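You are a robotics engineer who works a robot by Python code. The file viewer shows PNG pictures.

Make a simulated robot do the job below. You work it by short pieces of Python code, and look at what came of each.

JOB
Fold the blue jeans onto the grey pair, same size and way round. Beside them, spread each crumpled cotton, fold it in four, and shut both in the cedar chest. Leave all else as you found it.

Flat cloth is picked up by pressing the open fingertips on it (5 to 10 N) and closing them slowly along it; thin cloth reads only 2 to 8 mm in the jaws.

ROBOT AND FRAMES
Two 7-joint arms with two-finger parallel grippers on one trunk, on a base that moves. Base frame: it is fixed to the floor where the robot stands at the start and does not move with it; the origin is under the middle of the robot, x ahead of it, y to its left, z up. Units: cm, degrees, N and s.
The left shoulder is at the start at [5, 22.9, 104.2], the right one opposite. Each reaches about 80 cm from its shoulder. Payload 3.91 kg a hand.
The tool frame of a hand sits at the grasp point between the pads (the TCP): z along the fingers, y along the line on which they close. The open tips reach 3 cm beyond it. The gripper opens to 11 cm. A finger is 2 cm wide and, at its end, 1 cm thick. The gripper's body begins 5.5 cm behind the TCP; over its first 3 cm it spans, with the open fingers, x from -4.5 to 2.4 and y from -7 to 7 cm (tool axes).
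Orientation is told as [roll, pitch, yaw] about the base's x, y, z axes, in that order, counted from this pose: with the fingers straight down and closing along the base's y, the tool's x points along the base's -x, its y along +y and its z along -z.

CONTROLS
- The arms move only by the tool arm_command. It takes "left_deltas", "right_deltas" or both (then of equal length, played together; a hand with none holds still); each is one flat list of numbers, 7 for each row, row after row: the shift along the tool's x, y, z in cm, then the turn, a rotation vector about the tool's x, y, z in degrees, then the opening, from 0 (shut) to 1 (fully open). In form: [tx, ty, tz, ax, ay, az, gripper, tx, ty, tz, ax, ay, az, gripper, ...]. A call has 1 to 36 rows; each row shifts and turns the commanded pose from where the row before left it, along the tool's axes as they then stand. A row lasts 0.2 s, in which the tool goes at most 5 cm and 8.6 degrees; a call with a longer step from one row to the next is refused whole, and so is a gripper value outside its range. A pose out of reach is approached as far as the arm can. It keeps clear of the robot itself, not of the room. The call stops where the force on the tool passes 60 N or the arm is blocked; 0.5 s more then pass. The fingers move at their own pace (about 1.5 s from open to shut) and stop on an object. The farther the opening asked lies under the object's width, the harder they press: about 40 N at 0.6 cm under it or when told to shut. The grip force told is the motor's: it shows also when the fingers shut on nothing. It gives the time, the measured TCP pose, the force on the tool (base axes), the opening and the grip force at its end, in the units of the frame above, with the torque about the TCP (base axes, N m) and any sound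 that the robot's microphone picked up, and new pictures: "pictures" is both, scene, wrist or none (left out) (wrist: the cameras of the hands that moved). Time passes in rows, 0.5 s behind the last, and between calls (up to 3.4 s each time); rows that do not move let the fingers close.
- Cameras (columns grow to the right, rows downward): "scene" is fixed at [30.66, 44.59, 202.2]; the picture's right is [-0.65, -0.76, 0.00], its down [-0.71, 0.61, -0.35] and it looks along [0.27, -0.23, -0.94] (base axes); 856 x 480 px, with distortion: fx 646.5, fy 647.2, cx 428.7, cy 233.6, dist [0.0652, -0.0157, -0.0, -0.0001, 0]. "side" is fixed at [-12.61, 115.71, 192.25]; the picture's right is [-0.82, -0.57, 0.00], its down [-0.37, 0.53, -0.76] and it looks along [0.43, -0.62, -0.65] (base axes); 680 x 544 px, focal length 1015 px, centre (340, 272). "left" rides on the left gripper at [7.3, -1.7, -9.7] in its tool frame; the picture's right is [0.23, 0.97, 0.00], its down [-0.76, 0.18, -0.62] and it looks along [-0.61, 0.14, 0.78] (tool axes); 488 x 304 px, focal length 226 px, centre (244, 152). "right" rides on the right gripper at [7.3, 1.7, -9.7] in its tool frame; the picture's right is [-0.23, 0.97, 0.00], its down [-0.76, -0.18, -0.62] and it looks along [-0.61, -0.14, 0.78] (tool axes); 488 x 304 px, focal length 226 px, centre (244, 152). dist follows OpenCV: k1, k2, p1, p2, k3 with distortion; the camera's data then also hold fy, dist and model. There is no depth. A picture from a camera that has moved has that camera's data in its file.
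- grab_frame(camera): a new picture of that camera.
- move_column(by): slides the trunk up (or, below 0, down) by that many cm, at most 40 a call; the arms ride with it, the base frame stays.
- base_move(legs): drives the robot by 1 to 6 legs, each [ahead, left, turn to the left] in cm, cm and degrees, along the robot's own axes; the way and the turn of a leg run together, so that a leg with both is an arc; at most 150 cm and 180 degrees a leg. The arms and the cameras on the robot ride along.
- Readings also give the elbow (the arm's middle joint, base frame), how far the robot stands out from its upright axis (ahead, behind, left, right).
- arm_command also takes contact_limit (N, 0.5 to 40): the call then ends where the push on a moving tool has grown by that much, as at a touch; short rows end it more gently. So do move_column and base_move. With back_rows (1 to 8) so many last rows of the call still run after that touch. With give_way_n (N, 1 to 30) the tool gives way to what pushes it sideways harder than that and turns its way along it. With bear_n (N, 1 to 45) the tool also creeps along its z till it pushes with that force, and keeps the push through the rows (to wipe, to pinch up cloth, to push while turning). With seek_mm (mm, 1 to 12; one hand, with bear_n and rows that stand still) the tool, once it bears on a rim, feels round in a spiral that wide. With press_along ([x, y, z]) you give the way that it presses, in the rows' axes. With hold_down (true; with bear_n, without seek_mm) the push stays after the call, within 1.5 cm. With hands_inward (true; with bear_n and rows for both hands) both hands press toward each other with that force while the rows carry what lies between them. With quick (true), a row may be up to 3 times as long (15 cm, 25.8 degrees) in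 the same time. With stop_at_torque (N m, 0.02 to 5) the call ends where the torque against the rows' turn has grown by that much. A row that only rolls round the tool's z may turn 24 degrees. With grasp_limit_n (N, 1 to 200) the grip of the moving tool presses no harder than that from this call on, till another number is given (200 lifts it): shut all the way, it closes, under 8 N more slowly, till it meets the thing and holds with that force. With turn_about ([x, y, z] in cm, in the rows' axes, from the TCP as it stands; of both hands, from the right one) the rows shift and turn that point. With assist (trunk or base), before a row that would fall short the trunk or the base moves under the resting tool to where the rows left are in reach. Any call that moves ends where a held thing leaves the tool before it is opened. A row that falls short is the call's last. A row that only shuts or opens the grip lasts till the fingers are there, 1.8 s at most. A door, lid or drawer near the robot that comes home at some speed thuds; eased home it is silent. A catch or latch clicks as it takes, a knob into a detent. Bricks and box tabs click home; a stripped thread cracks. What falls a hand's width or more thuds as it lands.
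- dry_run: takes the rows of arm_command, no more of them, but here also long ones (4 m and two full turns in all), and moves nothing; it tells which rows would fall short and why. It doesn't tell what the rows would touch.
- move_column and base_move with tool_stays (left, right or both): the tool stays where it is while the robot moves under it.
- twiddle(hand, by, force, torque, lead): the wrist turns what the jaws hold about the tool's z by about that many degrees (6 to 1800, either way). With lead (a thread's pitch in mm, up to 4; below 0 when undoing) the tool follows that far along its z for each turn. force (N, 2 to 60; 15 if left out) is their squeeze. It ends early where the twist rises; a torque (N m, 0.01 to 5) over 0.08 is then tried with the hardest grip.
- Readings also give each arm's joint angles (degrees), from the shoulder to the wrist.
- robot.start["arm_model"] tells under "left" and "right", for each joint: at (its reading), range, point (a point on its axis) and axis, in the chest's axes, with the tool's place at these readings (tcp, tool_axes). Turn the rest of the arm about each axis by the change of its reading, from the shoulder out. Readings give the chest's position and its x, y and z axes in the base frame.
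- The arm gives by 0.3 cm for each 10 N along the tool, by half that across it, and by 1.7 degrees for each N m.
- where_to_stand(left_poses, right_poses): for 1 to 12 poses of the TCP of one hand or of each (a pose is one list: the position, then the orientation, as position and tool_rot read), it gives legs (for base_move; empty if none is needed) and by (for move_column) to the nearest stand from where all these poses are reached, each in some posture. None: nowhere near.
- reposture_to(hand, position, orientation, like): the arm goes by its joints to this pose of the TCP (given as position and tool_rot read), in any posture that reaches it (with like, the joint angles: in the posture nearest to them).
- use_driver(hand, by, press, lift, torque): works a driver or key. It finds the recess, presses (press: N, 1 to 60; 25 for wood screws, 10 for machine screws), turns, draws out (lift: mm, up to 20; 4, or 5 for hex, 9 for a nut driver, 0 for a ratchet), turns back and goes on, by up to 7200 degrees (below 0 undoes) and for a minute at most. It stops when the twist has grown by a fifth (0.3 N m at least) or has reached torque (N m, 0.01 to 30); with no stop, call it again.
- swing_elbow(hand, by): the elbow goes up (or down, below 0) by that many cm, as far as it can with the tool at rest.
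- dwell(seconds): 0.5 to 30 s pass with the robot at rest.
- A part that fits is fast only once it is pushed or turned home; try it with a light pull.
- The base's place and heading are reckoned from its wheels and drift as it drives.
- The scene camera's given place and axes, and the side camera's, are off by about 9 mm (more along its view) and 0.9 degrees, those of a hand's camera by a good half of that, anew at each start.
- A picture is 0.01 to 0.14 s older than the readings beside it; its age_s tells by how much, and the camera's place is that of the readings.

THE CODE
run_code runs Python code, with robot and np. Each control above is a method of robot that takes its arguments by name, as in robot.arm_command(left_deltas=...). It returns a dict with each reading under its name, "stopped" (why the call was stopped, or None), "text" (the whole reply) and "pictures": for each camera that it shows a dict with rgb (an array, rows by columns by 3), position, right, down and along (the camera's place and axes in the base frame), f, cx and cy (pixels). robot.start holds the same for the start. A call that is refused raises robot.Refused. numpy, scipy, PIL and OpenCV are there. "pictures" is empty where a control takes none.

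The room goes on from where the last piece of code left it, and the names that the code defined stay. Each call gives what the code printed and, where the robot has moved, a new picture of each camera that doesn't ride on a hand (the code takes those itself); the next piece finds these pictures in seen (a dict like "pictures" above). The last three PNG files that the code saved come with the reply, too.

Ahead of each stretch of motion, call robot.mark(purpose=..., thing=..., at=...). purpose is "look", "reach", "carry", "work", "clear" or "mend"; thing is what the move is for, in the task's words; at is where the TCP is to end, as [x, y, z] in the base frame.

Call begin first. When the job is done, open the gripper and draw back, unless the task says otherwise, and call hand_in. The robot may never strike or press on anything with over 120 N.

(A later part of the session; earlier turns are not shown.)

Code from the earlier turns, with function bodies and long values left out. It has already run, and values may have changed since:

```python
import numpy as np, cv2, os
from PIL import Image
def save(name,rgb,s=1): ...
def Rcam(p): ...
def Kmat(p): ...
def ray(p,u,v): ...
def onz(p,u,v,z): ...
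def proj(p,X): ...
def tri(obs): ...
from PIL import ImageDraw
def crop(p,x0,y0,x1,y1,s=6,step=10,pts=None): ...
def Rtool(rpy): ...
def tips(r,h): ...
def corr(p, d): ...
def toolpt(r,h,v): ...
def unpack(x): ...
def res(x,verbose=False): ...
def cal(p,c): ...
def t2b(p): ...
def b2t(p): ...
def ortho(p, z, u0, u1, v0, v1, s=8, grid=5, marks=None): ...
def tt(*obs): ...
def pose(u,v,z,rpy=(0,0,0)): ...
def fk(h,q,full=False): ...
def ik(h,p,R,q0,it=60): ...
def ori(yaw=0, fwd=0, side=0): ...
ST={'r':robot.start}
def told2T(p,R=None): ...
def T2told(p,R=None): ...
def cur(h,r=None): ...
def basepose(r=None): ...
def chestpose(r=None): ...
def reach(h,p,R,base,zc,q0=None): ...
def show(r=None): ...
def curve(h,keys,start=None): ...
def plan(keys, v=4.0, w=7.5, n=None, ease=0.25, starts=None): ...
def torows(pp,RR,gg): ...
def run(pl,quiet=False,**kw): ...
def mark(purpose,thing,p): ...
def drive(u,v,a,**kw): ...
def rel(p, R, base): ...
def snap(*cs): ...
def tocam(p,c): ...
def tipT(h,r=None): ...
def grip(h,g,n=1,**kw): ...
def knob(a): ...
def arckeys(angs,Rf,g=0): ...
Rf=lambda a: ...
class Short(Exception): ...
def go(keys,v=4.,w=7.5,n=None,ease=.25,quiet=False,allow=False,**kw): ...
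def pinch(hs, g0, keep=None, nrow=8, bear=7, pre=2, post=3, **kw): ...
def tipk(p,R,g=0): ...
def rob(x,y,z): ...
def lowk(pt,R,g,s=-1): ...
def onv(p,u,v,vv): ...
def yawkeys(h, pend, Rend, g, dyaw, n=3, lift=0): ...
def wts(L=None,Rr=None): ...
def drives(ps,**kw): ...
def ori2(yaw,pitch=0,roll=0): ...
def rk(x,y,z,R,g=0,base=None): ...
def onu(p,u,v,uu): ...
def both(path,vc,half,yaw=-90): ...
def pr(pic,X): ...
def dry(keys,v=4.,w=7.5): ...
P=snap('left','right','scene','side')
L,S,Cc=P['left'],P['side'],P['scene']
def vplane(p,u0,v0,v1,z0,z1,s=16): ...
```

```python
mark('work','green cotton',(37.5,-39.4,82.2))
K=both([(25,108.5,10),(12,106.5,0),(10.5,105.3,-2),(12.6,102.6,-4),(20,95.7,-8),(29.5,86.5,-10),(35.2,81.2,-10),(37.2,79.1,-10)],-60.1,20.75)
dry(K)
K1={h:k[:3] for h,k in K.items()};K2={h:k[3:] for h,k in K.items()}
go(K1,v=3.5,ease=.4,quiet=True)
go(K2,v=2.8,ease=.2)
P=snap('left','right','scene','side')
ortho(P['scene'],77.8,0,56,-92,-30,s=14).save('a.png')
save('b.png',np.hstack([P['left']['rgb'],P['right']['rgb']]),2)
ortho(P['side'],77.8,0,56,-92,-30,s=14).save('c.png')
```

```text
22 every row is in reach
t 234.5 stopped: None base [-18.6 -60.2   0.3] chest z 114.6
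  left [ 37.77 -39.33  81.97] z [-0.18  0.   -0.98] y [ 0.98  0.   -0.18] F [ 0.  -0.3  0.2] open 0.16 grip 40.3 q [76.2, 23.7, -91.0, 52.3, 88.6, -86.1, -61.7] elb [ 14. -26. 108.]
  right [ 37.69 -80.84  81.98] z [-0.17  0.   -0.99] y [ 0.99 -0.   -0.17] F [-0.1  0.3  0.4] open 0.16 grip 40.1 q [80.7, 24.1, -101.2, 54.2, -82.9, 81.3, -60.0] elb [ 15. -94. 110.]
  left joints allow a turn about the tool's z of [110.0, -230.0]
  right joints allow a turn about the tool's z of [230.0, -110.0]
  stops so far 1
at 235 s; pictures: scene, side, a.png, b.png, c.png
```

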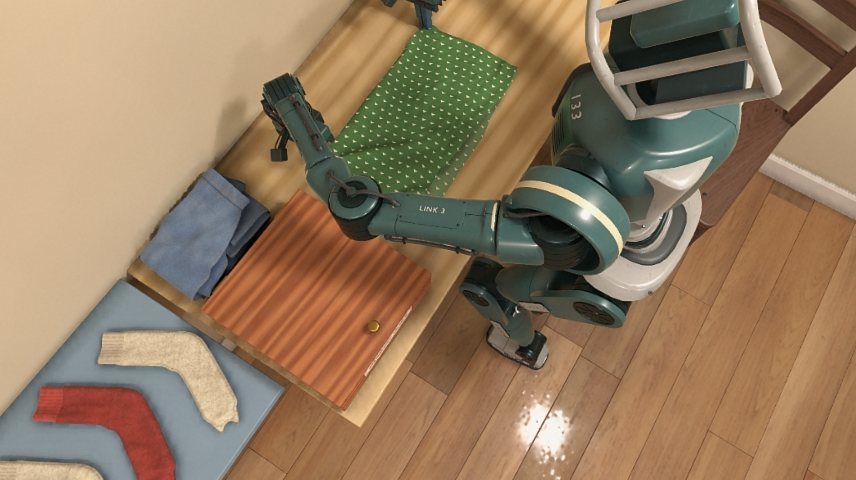

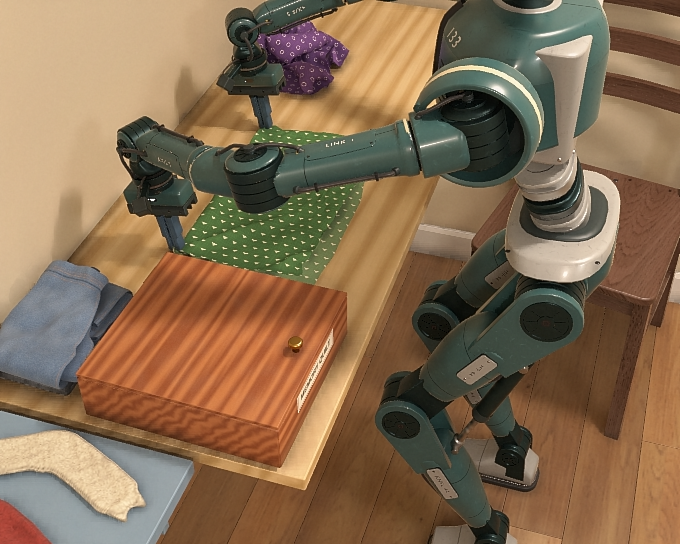

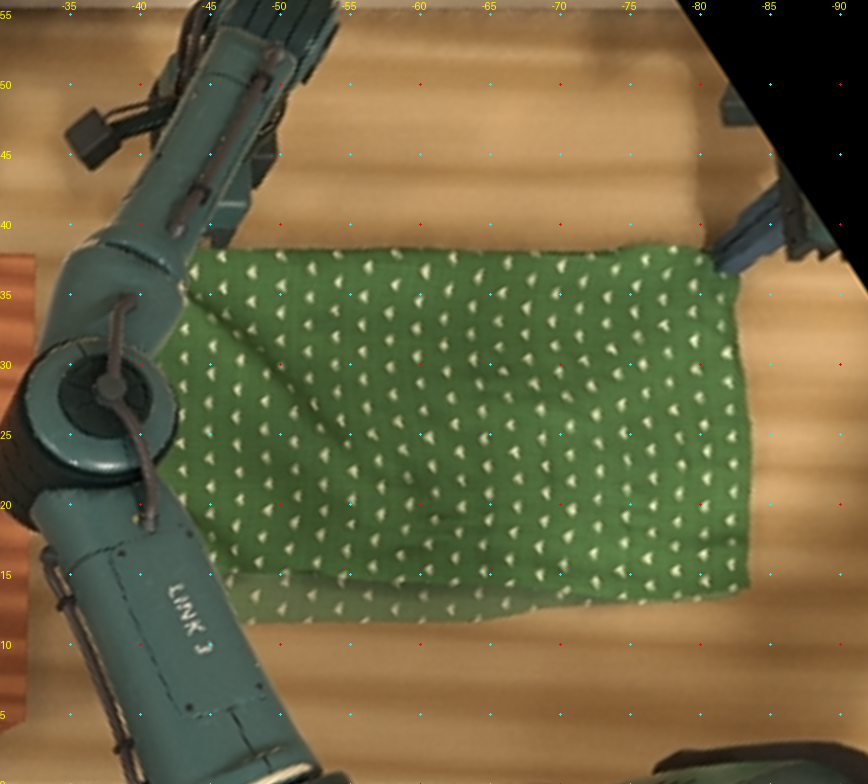

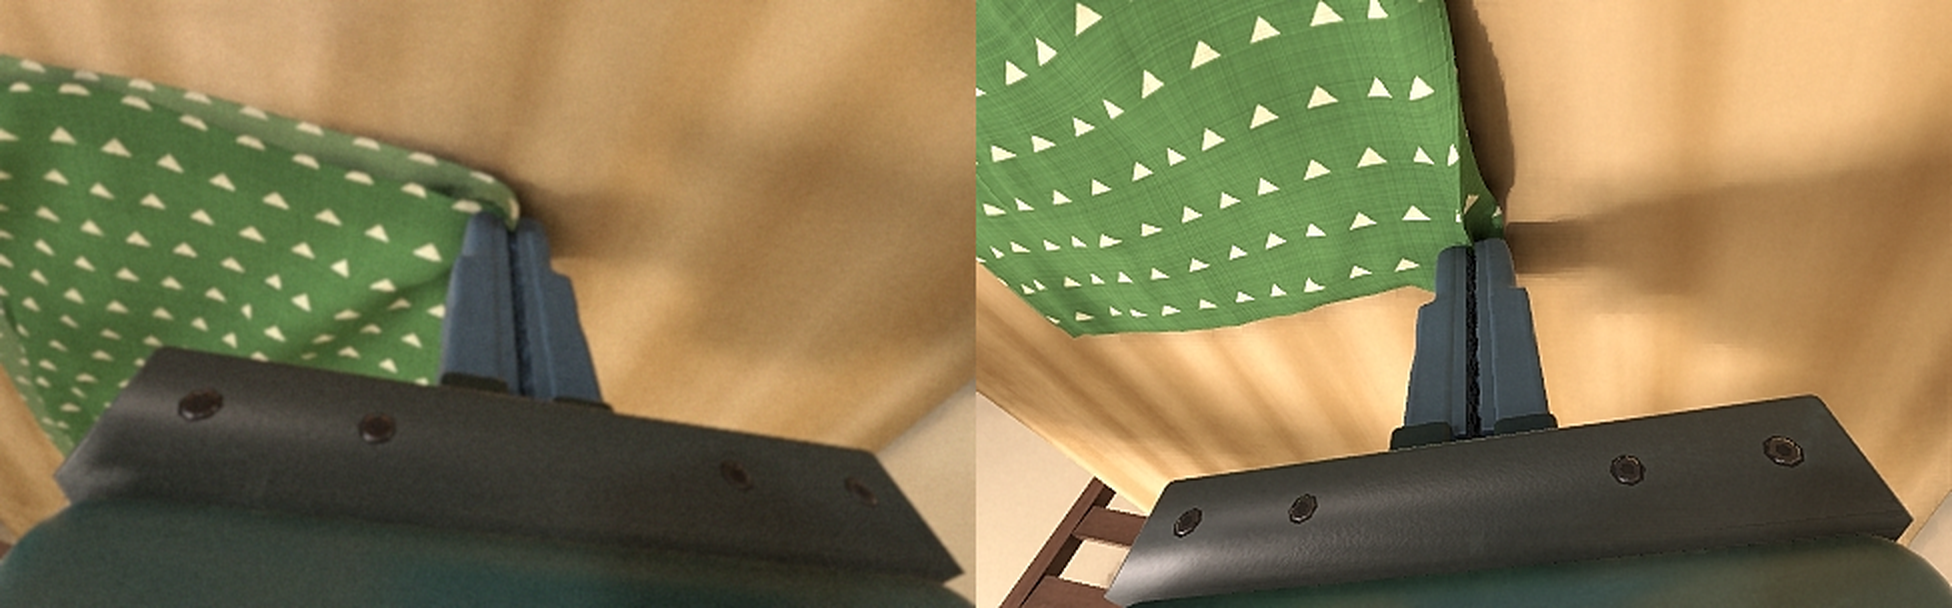

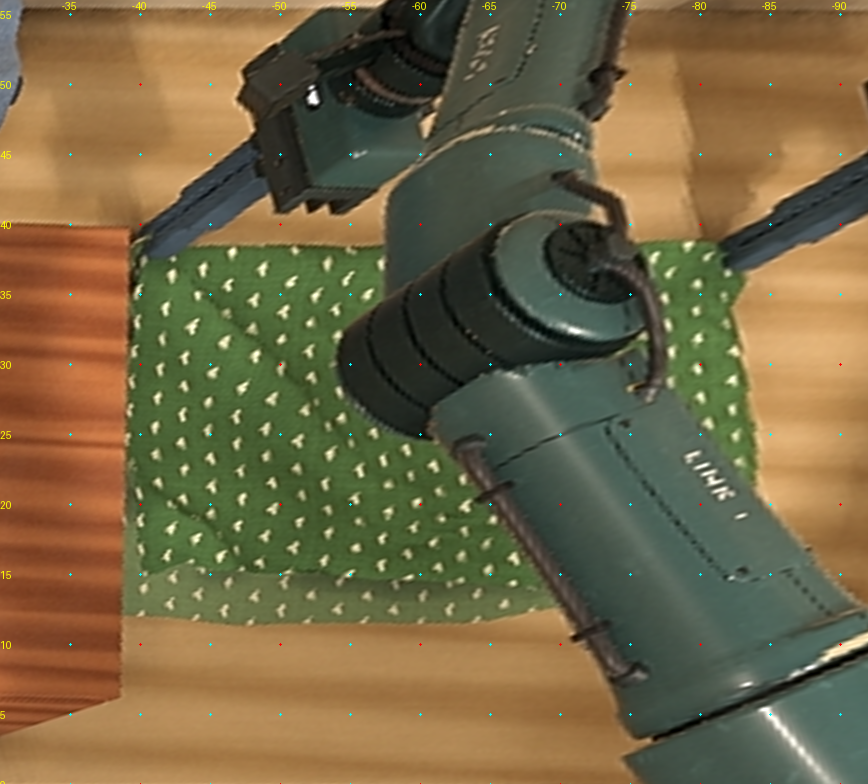

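```python
zc=114.6
for base,z in(((-18.6,-60.2,.3),119.6),((-18.6,-48,0),114.6),((-18,-46,0),114.6),((-18.6,-50,0),117)):
    print('base',base,z)
    for a in(95,60,30,10,0):
        k=arckeys([a],Rf)[0];print('  lid',a,k[0].round(1),reach('left',k[0],k[1],base,z,q0=[76,30,-90,70,80,-80,20]))
    print('  near',reach('left',[13.5,-60.7,81.2],ori(0),base,z,q0=[76,30,-90,90,80,-80,20]))
    print('  far',reach('right',[36.5,-60.7,81.2],ori(0),base,z,q0=[80,24,-100,54,-83,80,-150]))
for base in((-19,-24,0),(-19,-30,0),(-22,-22,0)):
    print('base',base)
    for v,z in((-27,114),(-27,107),(-5,82)):
        print('  near',v,z,reach('left',[7.5,v,z],ori(0),base,zc,q0=[76,40,-90,110,80,-80,20]),'far',reach('right',[29,v,z],ori(0,10),base,zc,q0=[80,24,-100,54,-83,80,-150]))
print(robot.start['arm_model']['right'].keys() if isinstance(robot.start['arm_model']['right'],dict) else '')
print([j['range'] for j in robot.start['arm_model']['right']['joints']] if 'joints' in robot.start['arm_model']['right'] else robot.start['arm_model']['right'])
```

```text
base (-18.6, -60.2, 0.3) 119.6
  lid 95 [  6.4 -15.4  90. ] (array([ 68., 105., -95., 126.,  78., -65.,  21.]), 0.01, array([-20.,  -7., 122.]))
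  lid 60 [ 12.9 -15.6 105.8] (array([ 89.,  97., -79., 119.,  95., -98.,  21.]), 0.0, array([-16.,  -6., 120.]))
  lid 30 [ 24.9 -15.9 114.2] (array([ 100.,   71.,  -78.,   91.,   93., -111.,   19.]), 0.0, array([ -2.,  -8., 122.]))
  lid 10 [ 34.6 -16.2 115.9] (array([ 103.,   52.,  -82.,   62.,   86., -110.,    9.]), 0.01, array([  6., -14., 125.]))
  lid 0 [ 39.5 -16.3 115.5] (array([ 104.,   40.,  -85.,   42.,   83., -106.,    0.]), 0.01, array([ 10., -19., 126.]))
  near (array([ 62.,  15., -98., 104.,  60., -83.,  92.]), 0.0, array([ 13., -31., 105.]))
  far (array([  74.,   -1., -104.,   44.,  -92.,   69., -132.]), 0.01, array([ 16., -80., 111.]))
base (-18.6, -48, 0) 114.6
  lid 95 [  6.4 -15.4  90. ] (array([ 77.,  94., -92., 142.,  79., -80.,  47.]), 0.75, array([-14.,   6., 115.]))
  lid 60 [ 12.9 -15.6 105.8] (array([  97.,   81.,  -75.,  130.,  104., -105.,   49.]), 0.01, array([ -7.,   5., 116.]))
  lid 30 [ 24.9 -15.9 114.2] (array([ 110.,   59.,  -82.,   97.,  103., -113.,   40.]), 0.0, array([  3.,   1., 121.]))
  lid 10 [ 34.6 -16.2 115.9] (array([ 110.,   43.,  -84.,   69.,   95., -113.,   27.]), 0.0, array([  9.,  -6., 123.]))
  lid 0 [ 39.5 -16.3 115.5] (array([ 107.,   33.,  -83.,   51.,   88., -112.,   18.]), 0.01, array([ 12., -10., 123.]))
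  near (array([ 67.,  -7., -95.,  87.,  67., -87.,  95.]), 0.0, array([ 14., -31., 102.]))
  far (array([  81.,   21., -103.,   67.,  -91.,   72., -133.]), 0.0, array([ 16., -80., 110.]))
base (-18, -46, 0) 114.6
  lid 95 [  6.4 -15.4  90. ] (array([ 80.,  90., -95., 142.,  80., -81.,  51.]), 1.72, array([-11.,   8., 114.]))
  lid 60 [ 12.9 -15.6 105.8] (array([  97.,   79.,  -74.,  132.,  106., -105.,   54.]), 0.01, array([ -5.,   7., 116.]))
  lid 30 [ 24.9 -15.9 114.2] (array([ 109.,   58.,  -81.,   99.,  104., -113.,   44.]), 0.0, array([  4.,   2., 121.]))
  lid 10 [ 34.6 -16.2 115.9] (array([ 110.,   42.,  -84.,   72.,   96., -113.,   31.]), 0.0, array([ 10.,  -4., 123.]))
  lid 0 [ 39.5 -16.3 115.5] (array([ 107.,   32.,  -82.,   54.,   89., -113.,   22.]), 0.01, array([ 13.,  -8., 123.]))
  near (array([ 66., -11., -95.,  83.,  67., -87.,  95.]), 0.0, array([ 15., -31., 102.]))
  far (array([  81.,   25., -103.,   70.,  -92.,   71., -133.]), 0.0, array([ 16., -80., 110.]))
base (-18.6, -50, 0) 117
  lid 95 [  6.4 -15.4  90. ] (array([ 71.,  97., -93., 141.,  73., -74.,  45.]), 0.0, array([-15.,   4., 117.]))
  lid 60 [ 12.9 -15.6 105.8] (array([  94.,   86.,  -77.,  130.,  100., -102.,   44.]), 0.01, array([ -9.,   4., 118.]))
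  lid 30 [ 24.9 -15.9 114.2] (array([ 103.,   62.,  -77.,   98.,   99., -113.,   37.]), 0.0, array([  2.,  -1., 121.]))
  lid 10 [ 34.6 -16.2 115.9] (array([ 105.,   46.,  -80.,   71.,   91., -113.,   25.]), 0.0, array([  9.,  -6., 123.]))
  lid 0 [ 39.5 -16.3 115.5] (array([ 105.,   36.,  -83.,   53.,   87., -110.,   17.]), 0.01, array([ 12., -11., 124.]))
  near (array([ 64.,  -3., -96.,  89.,  64., -86.,  95.]), 0.0, array([ 14., -31., 103.]))
  far (array([  79.,   17., -104.,   62.,  -92.,   70., -133.]), 0.0, array([ 16., -80., 111.]))
base (-19, -24, 0)
  near -27 114 (array([ 108.,    7.,  -70.,  110.,  116., -104.,  109.]), 0.0, array([ 15.,   1., 125.])) far (array([ 113.,   17.,  -88.,   84.,  -78.,   97., -112.]), 0.0, array([ 14., -54., 127.]))
  near -27 107 (array([  99.,    7.,  -74.,  116.,  105., -101.,  112.]), 0.0, array([ 17.,   1., 120.])) far (array([ 107.,   19.,  -92.,   91.,  -83.,   90., -108.]), 0.0, array([ 15., -55., 123.]))
  near -5 82 (array([ 64.,  58., -97., 138.,  59., -82.,  83.]), 0.0, array([  2.,  24., 106.])) far (array([  70.,  -21.,  -90.,   47., -118.,   77., -109.]), 1.47, array([ 13., -34., 105.]))
base (-19, -30, 0)
  near -27 114 (array([ 109.,   19.,  -69.,  119.,  119., -104.,  107.]), 0.0, array([ 14.,   1., 125.])) far (array([ 113.,    6.,  -88.,   75.,  -78.,   97., -110.]), 0.01, array([ 15., -54., 127.]))
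  near -27 107 (array([  99.,   19.,  -74.,  126.,  109., -100.,  109.]), 0.0, array([ 15.,   1., 120.])) far (array([ 107.,    8.,  -91.,   82.,  -83.,   90., -106.]), 0.0, array([ 16., -55., 123.]))
  near -5 82 (array([ 64.,  72., -97., 138.,  60., -76.,  71.]), 0.0, array([ -4.,  22., 109.])) far (array([  74.,  -21.,  -98.,   49., -111.,   68., -103.]), 6.14, array([ 13., -40., 106.]))
base (-22, -22, 0)
  near -27 114 (array([ 107.,    4.,  -71.,  102.,  112., -105.,  104.]), 0.01, array([ 12.,   1., 125.])) far (array([ 112.,   18.,  -89.,   79.,  -79.,   97., -118.]), 0.0, array([ 11., -52., 126.]))
  near -27 107 (array([  98.,    5.,  -75.,  109.,  103., -102.,  106.]), 0.0, array([ 14.,   2., 120.])) far (array([ 106.,   20.,  -93.,   85.,  -84.,   90., -115.]), 0.0, array([ 12., -53., 123.]))
  near -5 82 (array([ 66.,  52., -95., 132.,  62., -82.,  82.]), 0.01, array([  2.,  24., 106.])) far (array([  72.,  -21.,  -90.,   41., -116.,   75., -115.]), 1.18, array([ 10., -32., 106.]))
dict_keys(['at', 'range', 'point', 'axis', 'slides', 'tcp', 'tool_axes'])
{'at': [108.63, 39.68, -91.35, 99.34, -73.98, 98.08, -119.57], 'range': [[-66.0, 170.0], [-23.0, 147.0], [-147.0, 147.0], [2.0, 144.0], [-164.0, 164.0], [-115.0, 115.0], [-172.0, 172.0]], 'point': [[5.0, -16.46, 0.0], [5.0, -22.9, 0.0], [11.78, -28.84, 2.29], [28.83, -41.16, 7.98], [35.14, -33.88, 9.87], [45.05, -16.28, 12.71], [45.04, -16.28, 7.21]], 'axis': [[0.0, -1.0, 0.0], [0.3195, 0.0, -0.9476], [0.7293, -0.6385, 0.2459], [-0.3051, 0.0182, 0.9522], [0.4859, 0.8629, 0.1392], [-0.8714, 0.4905, 0.0012], [-0.0017, -0.0006, -1.0]], 'slides': [False, False, False, False, False, False, False], 'tcp': [45.01, -16.29, -6.29], 'tool_axes': [[-1.0, -0.0033, 0.0017], [-0.0033, 1.0, -0.0006], [-0.0017, -0.0006, -1.0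]]}
at 235 s; pictures: none, as the robot has not moved
```

```python
mark('clear','green cotton',(37.8,-39.3,87))
grip(['left','right'],.22,n=2)
r=robot.move_column(by=5);ST['r']=r;show(r)
mark('reach','green cotton',(18,-48,86))
K={'left':[tipk([29,-42,87.5],ori(-55,-5),.55),tipk([18,-47.5,84],ori(0),.8)],
   'right':[tipk([37,-76,88],ori(-55,-4),.25),tipk([36.3,-68,89],ori(0),.29)]}
go(K,v=3.5)
P=snap('left','right','scene','side')
ortho(P['scene'],77.8,0,56,-92,-30,s=14).save('a.png')
ortho(P['left'],77.8,4,40,-72,-30,s=22,grid=2,marks=tipT('left')).save('b.png')
ortho(P['right'],77.8,22,48,-90,-46,s=22,grid=2,marks=tipT('right')).save('c.png')
```

```text
t 235.7 stopped: None base [-18.6 -60.2   0.3] chest z 114.6
  left [ 37.75 -39.35  81.97] z [-0.18  0.   -0.98] y [ 0.98  0.   -0.18] F [ 0.  -0.2  0.1] open 2.46 grip 0.1 q [76.2, 23.7, -91.0, 52.4, 88.6, -86.1, -61.7] elb [ 14. -26. 108.]
  right [ 37.68 -80.86  82.02] z [-0.17  0.   -0.99] y [ 0.99 -0.   -0.17] F [-0.1  0.3  0.2] open 2.44 grip 0.1 q [80.7, 24.2, -101.2, 54.4, -82.9, 81.3, -59.9] elb [ 15. -94. 110.]
  left_mean force [0.13, -0.19, 0.09]
  right_mean force [-0.08, 0.45, 0.27]
  left joints allow a turn about the tool's z of [110.0, -230.0]
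  right joints allow a turn about the tool's z of [230.0, -110.0]
  stops so far 1
t 236.9 stopped: None base [-18.6 -60.2   0.3] chest z 119.63
  left [ 37.74 -39.35  86.91] z [-0.18  0.   -0.98] y [ 0.98 -0.   -0.18] F [-0.1 -0.3 -0.2] open 2.46 grip 0.0 q [76.2, 23.7, -91.3, 52.4, 88.8, -85.8, -61.6] elb [ 14. -26. 113.]
  right [ 37.65 -80.87  86.9 ] z [-0.17  0.   -0.99] y [ 0.99 -0.   -0.17] F [0.6 0.3 0.5] open 2.44 grip 0.1 q [81.3, 24.0, -102.9, 54.3, -81.6, 80.5, -60.0] elb [ 15. -93. 115.]
  stops so far 1
t 240.5 stopped: None base [-18.6 -60.2   0.3] chest z 119.6
  left [ 17.96 -47.55  87.11] z [ 0. -0. -1.] y [-0.  1. -0.] F [ 0.1 -0.2  0. ] open 8.72 grip 0.1 q [70.0, 40.4, -93.7, 116.1, 68.7, -81.9, 77.4] elb [  9. -18. 111.]
  right [ 36.36 -67.95  92.08] z [-0. -0. -1.] y [ 0.  1. -0.] F [0.6 0.2 0.3] open 3.04 grip 0.0 q [86.2, 16.3, -100.3, 68.1, -89.1, 78.2, -127.5] elb [ 17. -90. 117.]
  left joints allow a turn about the tool's z of [250.0, -100.0]
  right joints allow a turn about the tool's z of [300.0, -40.0]
  stops so far 1
at 241 s; pictures: scene, side, a.png, b.png, c.png
```

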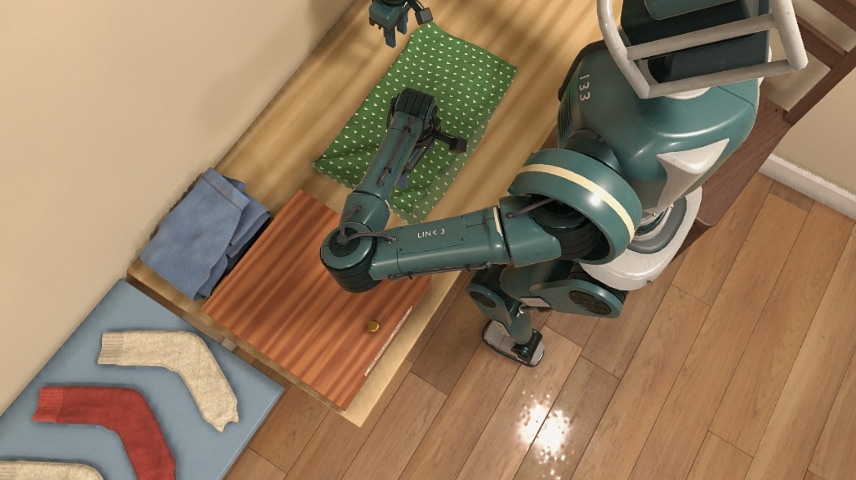

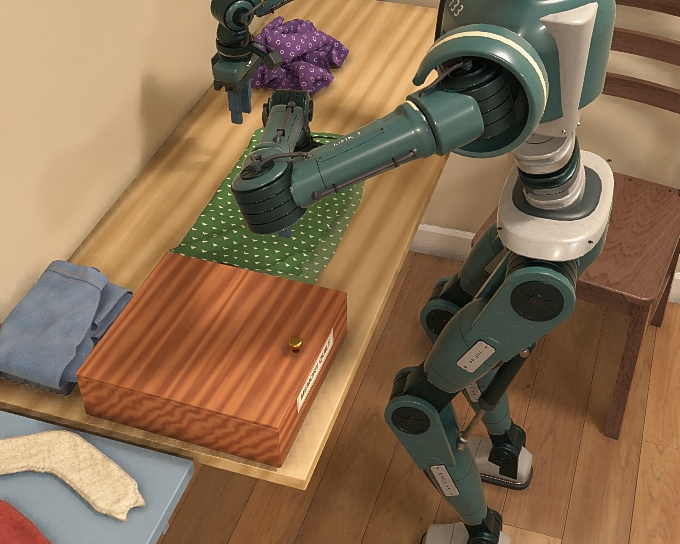

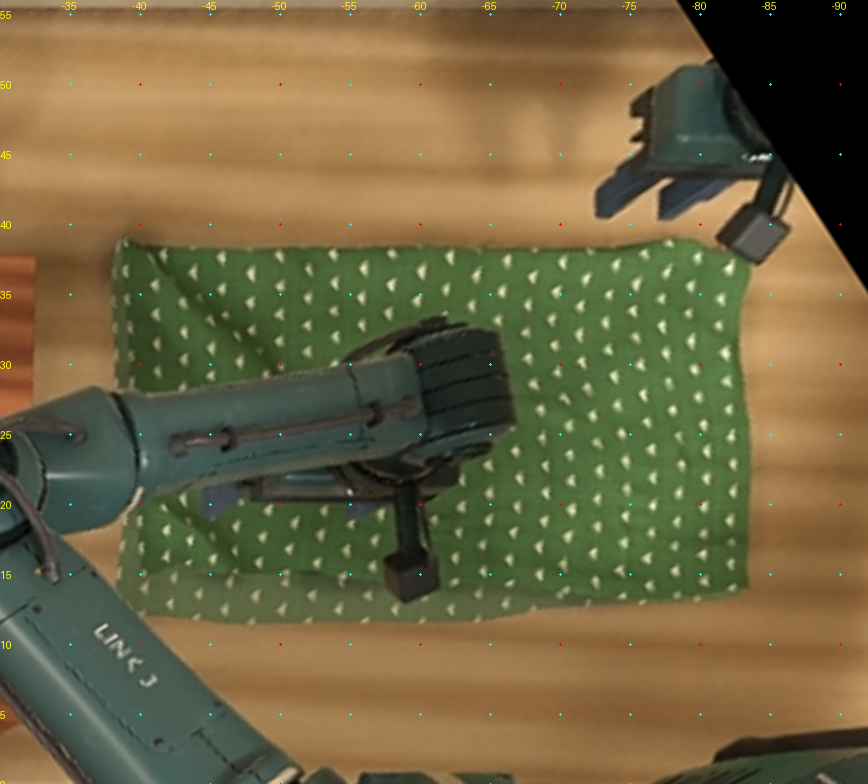

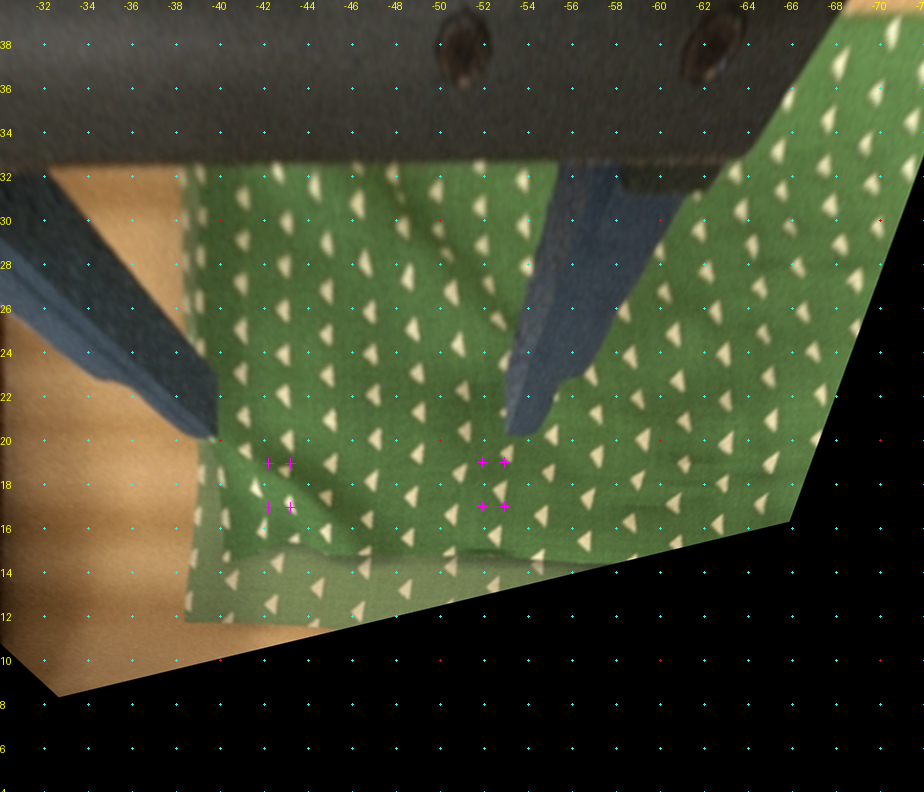

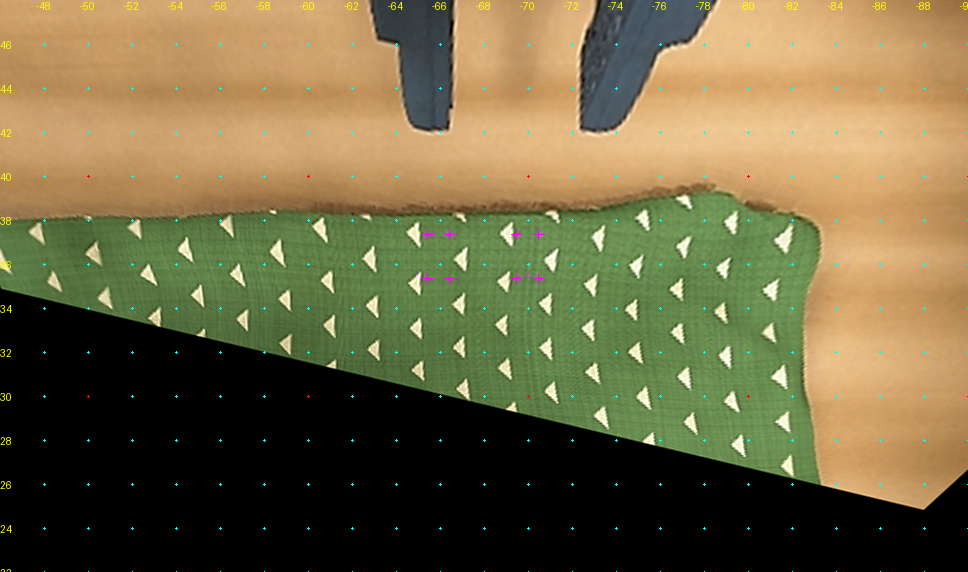

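```python
go({'left':[tipk([17.5,-47.7,80.5],ori(0),.8),tipk([17.5,-47.7,78.35],ori(0),.8)]},v=2.5,ease=.35)
mark('work','green cotton',(15.2,-46.9,81.2))
n=5
rows=[[0,0,0,0,0,0,.8]]+[[2.3/n,.9/n,0,0,0,0,.8]]*n+[[0,0,0,0,0,0,.8]]
r=robot.arm_command(left_deltas=[float(x) for x in np.ravel(rows)],bear_n=5);ST['r']=r;show(r);print(r['left_torque'] if 'left_torque' in r else r.keys())
P=snap('left','right','scene','side')
ortho(P['scene'],77.8,0,56,-92,-30,s=14).save('a.png')
ortho(P['left'],77.8,4,40,-72,-30,s=22,grid=2,marks=tipT('left')).save('b.png')
ortho(P['side'],77.8,0,56,-92,-30,s=14).save('c.png')
```

```text
t 241.8 stopped: None base [-18.6 -60.2   0.3] chest z 119.6
  left [ 17.51 -47.64  81.37] z [ 0. -0. -1.] y [ 0.  1. -0.] F [-0.1 -0.2  0.2] open 8.72 grip 0.0 q [63.9, 38.5, -96.8, 110.9, 61.9, -76.6, 76.6] elb [  9. -19. 108.]
  right [ 36.36 -67.97  92.09] z [-0. -0. -1.] y [ 0.01  1.   -0.  ] F [0.5 0.2 0.3] open 3.04 grip 0.1 q [86.2, 16.4, -100.3, 68.1, -89.1, 78.2, -127.4] elb [ 17. -90. 117.]
  left joints allow a turn about the tool's z of [260.0, -140.0]
  stops so far 1
t 243.5 stopped: None base [-18.6 -60.2   0.3] chest z 119.6
  left [ 15.34 -46.79  80.94] z [-0.  0. -1.] y [0. 1. 0.] F [ 1.6 -1.4  4.9] open 8.72 grip 0.1 q [62.3, 41.0, -97.6, 114.9, 59.5, -76.5, 78.5] elb [  8. -18. 108.]
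  right [ 36.35 -67.97  92.07] z [-0. -0. -1.] y [ 0.01  1.   -0.  ] F [0.6 0.  0.3] open 3.04 grip 0.1 q [86.2, 16.4, -100.3, 68.1, -89.1, 78.2, -127.4] elb [ 17. -90. 117.]
  left joints allow a turn about the tool's z of [270.0, -100.0]
  stops so far 1
[0.1, -0.01, -0.01]
at 244 s; pictures: scene, side, a.png, b.png, c.png
```

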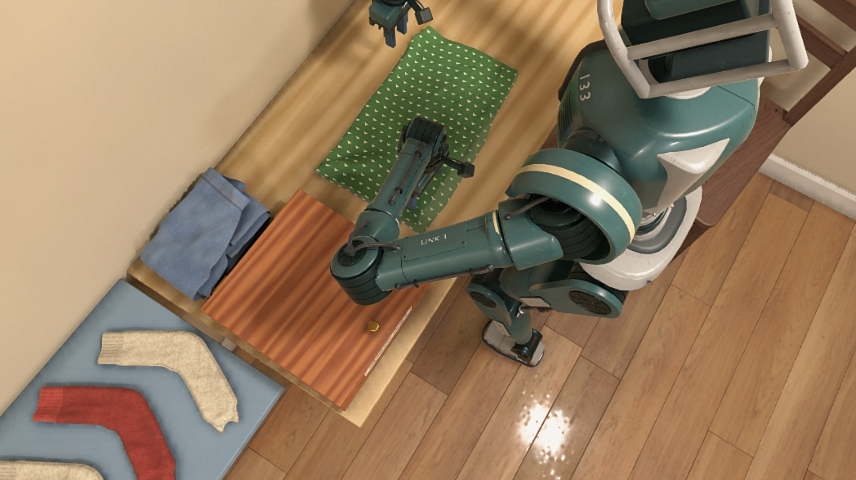

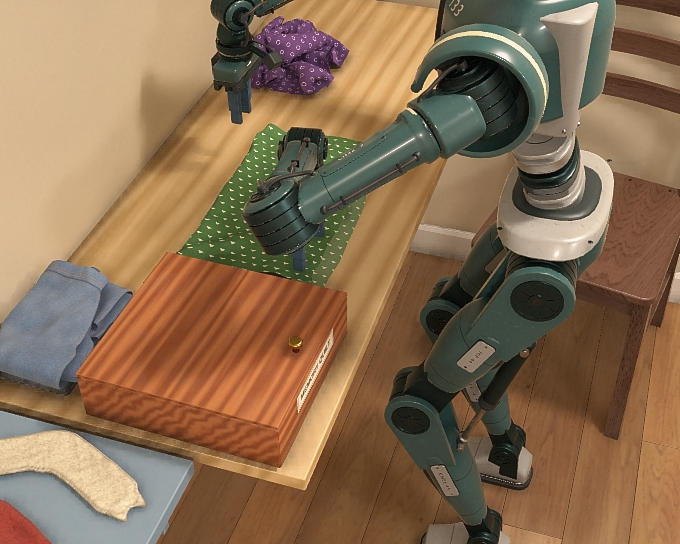

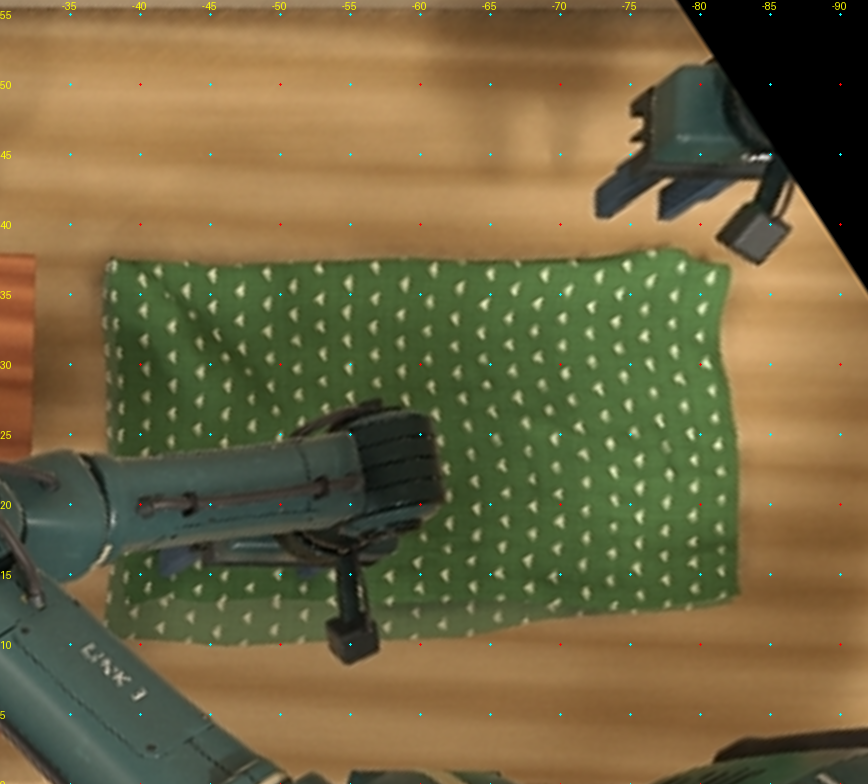

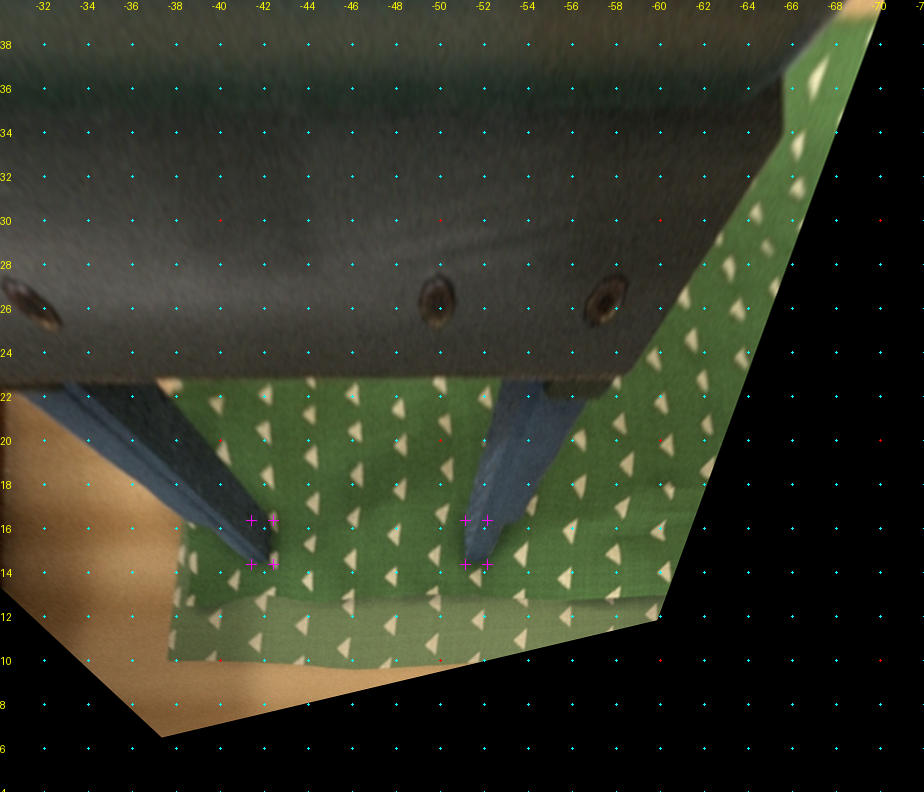

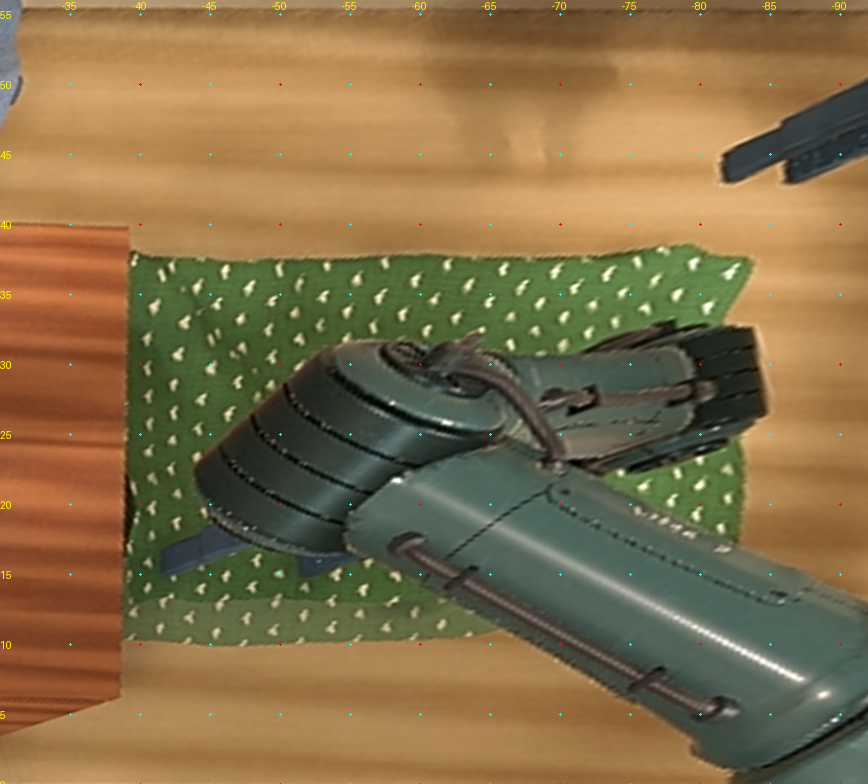

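```python
mark('reach','green cotton',(14.2,-59.8,81.2))
R0=ori(0)
K={'left':[tipk([15.2,-47.2,81],R0,.75),tipk([14.6,-54,83],R0,.5),tipk([14.3,-59.8,81],R0,.33),tipk([14.3,-59.8,78.6],R0,.33)],
   'right':[tipk([36.3,-66.5,87.5],R0,.3),tipk([36,-62,84],R0,.33),tipk([35.7,-59.8,81],R0,.33),tipk([35.7,-59.8,78.9],R0,.33)]}
go(K,v=2.5,ease=.3)
P=snap('left','right','scene','side')
a=ortho(P['left'],77.8,6,22,-72,-48,s=28,grid=2,marks=tipT('left'));b=ortho(P['right'],77.8,27,43,-72,-48,s=28,grid=2,marks=tipT('right'))
Image.fromarray(np.vstack([np.array(b),np.array(a)])).save('a.png')
```

```text
t 246.1 stopped: None base [-18.6 -60.2   0.3] chest z 119.58
  left [ 14.08 -59.77  81.4 ] z [ 0.  0. -1.] y [0.01 1.   0.  ] F [0.  0.  0.2] open 3.6 grip 0.0 q [61.3, 17.6, -96.6, 105.1, 59.4, -83.3, 90.2] elb [ 12. -29. 105.]
  right [ 35.67 -59.83  81.95] z [ 0.  0. -1.] y [-0.01  1.    0.  ] F [0.5 0.5 0.4] open 3.64 grip 0.1 q [74.9, -0.9, -103.1, 47.7, -93.0, 70.2, -128.9] elb [ 16. -80. 111.]
  left joints allow a turn about the tool's z of [270.0, -120.0]
  right joints allow a turn about the tool's z of [300.0, -40.0]
  stops so far 1
at 246 s; pictures: scene, side, a.png
```

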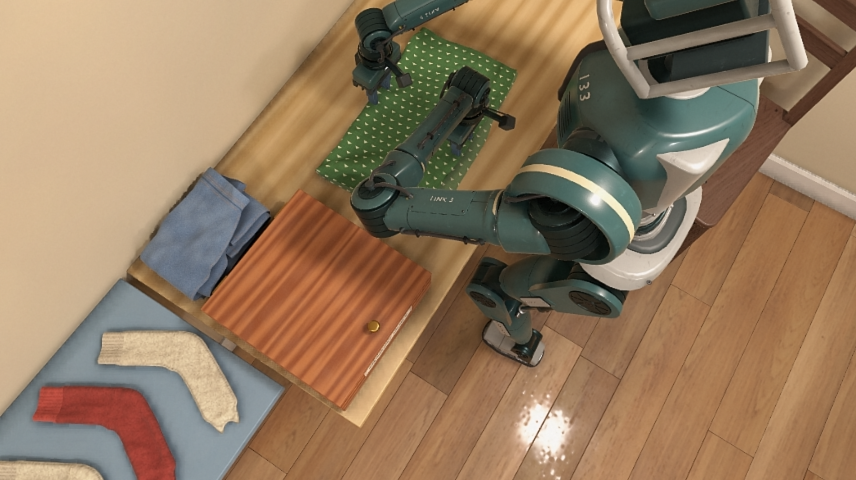

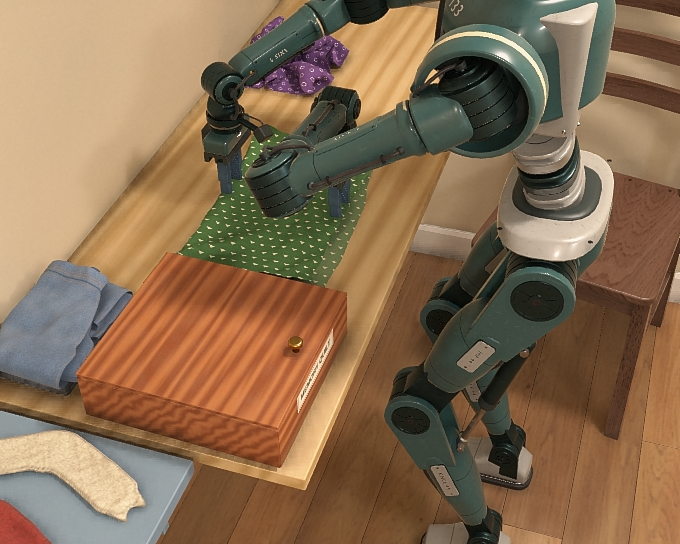

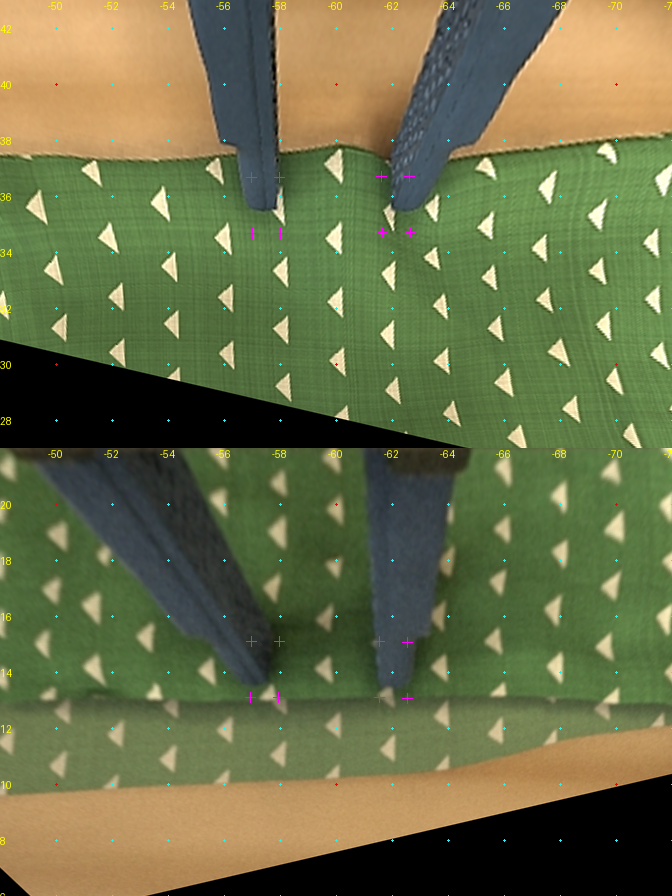

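```python
mark('work','green cotton',(14.2,-59.8,81))
def pinch2(hs,g,nrow,bear=7):
    r=pinch(hs,g,nrow=nrow,bear=bear,pre=2,post=2)
    if r['stopped'] or any(r[h+'_grip force']<15 for h in hs if h+'_grip force' in r):
        r=grip(hs,0.,n=2)
    return r
print([k for k in ST['r'].keys() if 'grip' in k])
r=pinch(['left','right'],.33,nrow=8,bear=7,post=2)
if r['stopped']: grip(['left','right'],0.,n=2)
P=snap('left','right')
save('a.png',np.hstack([P['left']['rgb'],P['right']['rgb']]),2)
```

```text
['left_gripper_force', 'right_gripper_force']
t 254.3 stopped: None base [-18.6 -60.2   0.3] chest z 119.58
  left [ 14.1  -59.8   80.91] z [ 0. -0. -1.] y [ 0.  1. -0.] F [0.5 0.3 7. ] open 0.0 grip 1.7 q [60.7, 17.5, -96.7, 104.4, 58.8, -82.7, 89.9] elb [ 12. -29. 105.]
  right [ 35.75 -59.84  81.41] z [ 0. -0. -1.] y [-0.01  1.   -0.  ] F [-0.3 -0.4  6. ] open 0.22 grip 8.3 q [74.2, -1.8, -103.3, 45.8, -93.0, 70.0, -130.1] elb [ 16. -80. 111.]
  left_mean force [0.15, 0.48, 6.75]
  right_mean force [0.52, -0.6, 6.6]
  left joints allow a turn about the tool's z of [270.0, -120.0]
  right joints allow a turn about the tool's z of [300.0, -40.0]
  stops so far 1
at 254 s; pictures: scene, side, a.png
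```

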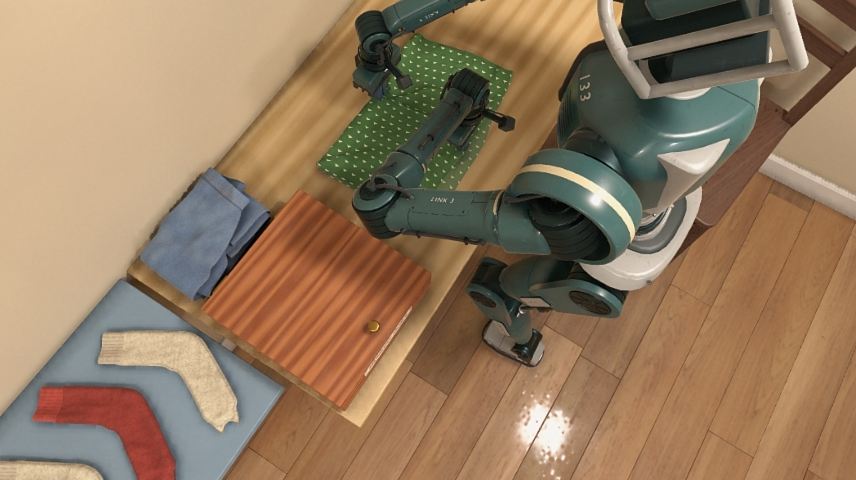

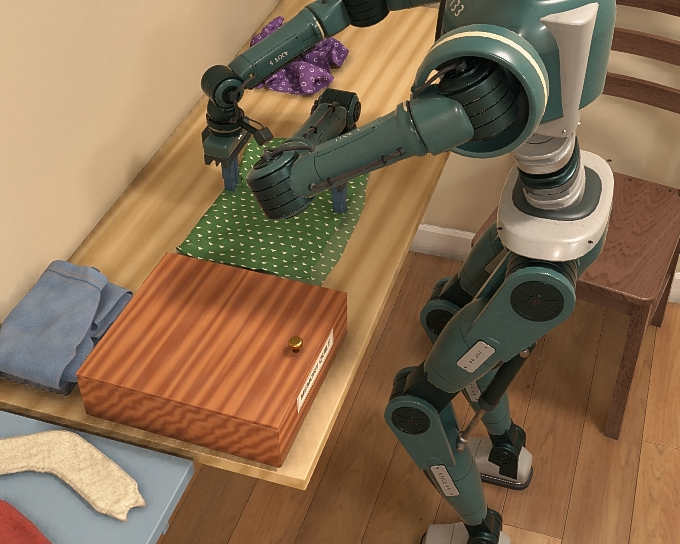

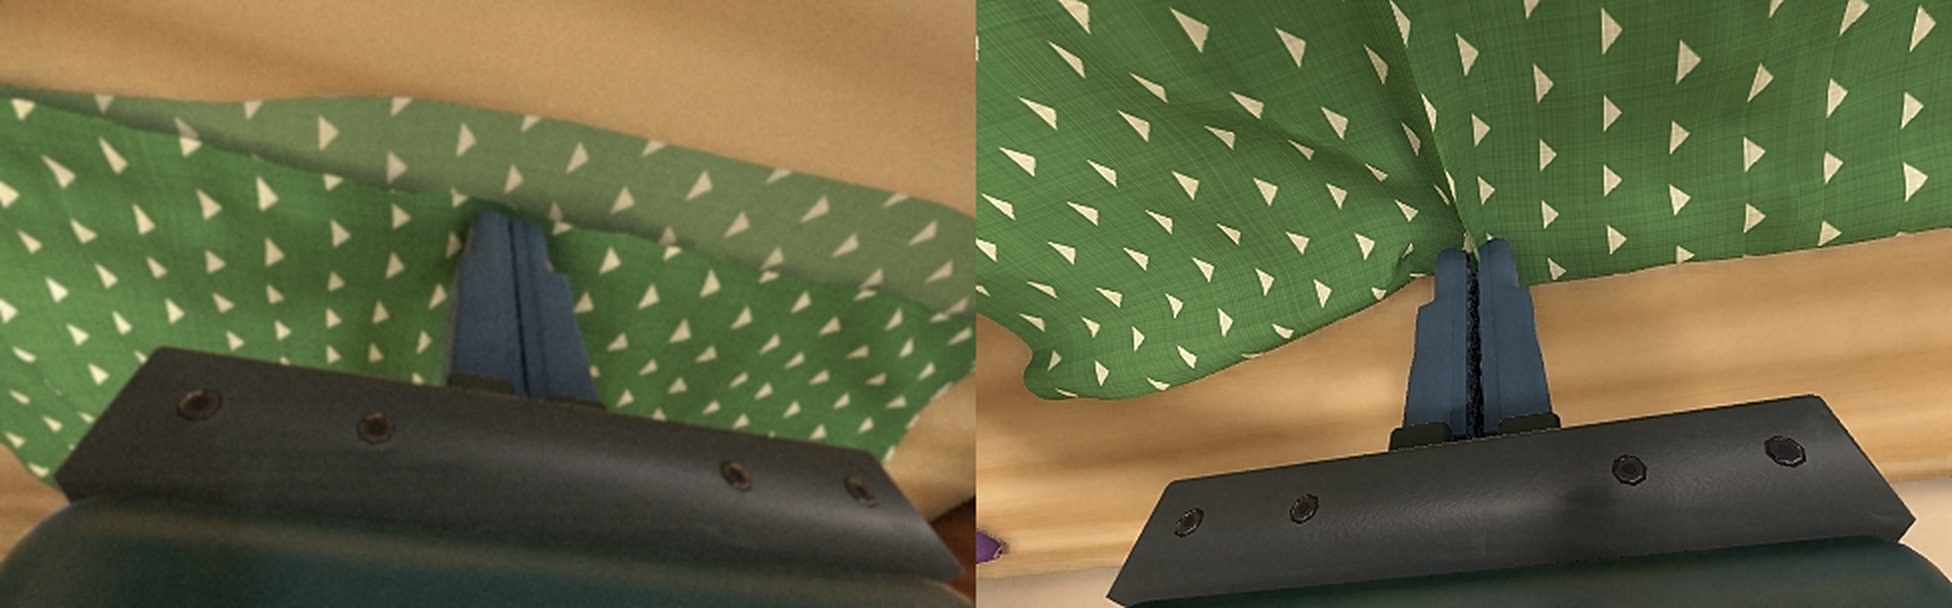

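```python
r=ST['r'];print(r['text'])
P=snap('left','right','scene','side')
a=ortho(P['left'],77.8,6,22,-72,-48,s=28,grid=2,marks=tipT('left'));b=ortho(P['right'],77.8,27,43,-72,-48,s=28,grid=2,marks=tipT('right'))
Image.fromarray(np.vstack([np.array(b),np.array(a)])).save('a.png')
ortho(P['scene'],77.8,0,56,-92,-30,s=14).save('b.png')
```

```text
clock: 254.3
left_position: [73.45, -6.4, 80.91]
left_tool_rot: [-0.1, -0.1, 16.5]
left_contact_force: [0.4, 0.4, 7.0]
left_mean force: [0.15, 0.48, 6.75]
left_torque: [0.05, 0.01, 0.01]
left_opening: 0.0
left_gripper_force: 1.7
left_joint angles: [60.7, 17.5, -96.7, 104.4, 58.8, -82.7, 89.9]
left_elbow: [63.39, 21.59, 104.6]
right_position: [94.3, -0.39, 81.41]
right_tool_rot: [-0.1, -0.2, 17.2]
right_contact_force: [-0.2, -0.5, 6.0]
right_mean force: [0.52, -0.6, 6.6]
right_torque: [-0.07, 0.11, 0.02]
right_opening: 0.22
right_gripper_force: 8.3
right_joint angles: [74.2, -1.8, -103.3, 45.8, -93.0, 70.0, -130.1]
right_elbow: [81.51, -25.5, 110.7]
left joints allow a turn about the tool's z of: [270.0, -120.0]
right joints allow a turn about the tool's z of: [300.0, -40.0]
trunk travel left (down, up): [-41.6, 8.7]
robot x, y, heading: [42.56, -16.83, 17.0]
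stands out: [59.0, 30.0, 36.0, 30.0]
chest position: [42.43, -16.62, 119.58]
chest axes: [[0.9557, 0.2944, 0.0009], [-0.2944, 0.9557, 0.0], [-0.0009, -0.0003, 1.0]]
stops so far: 1
at 254 s; pictures: a.png, b.png
```

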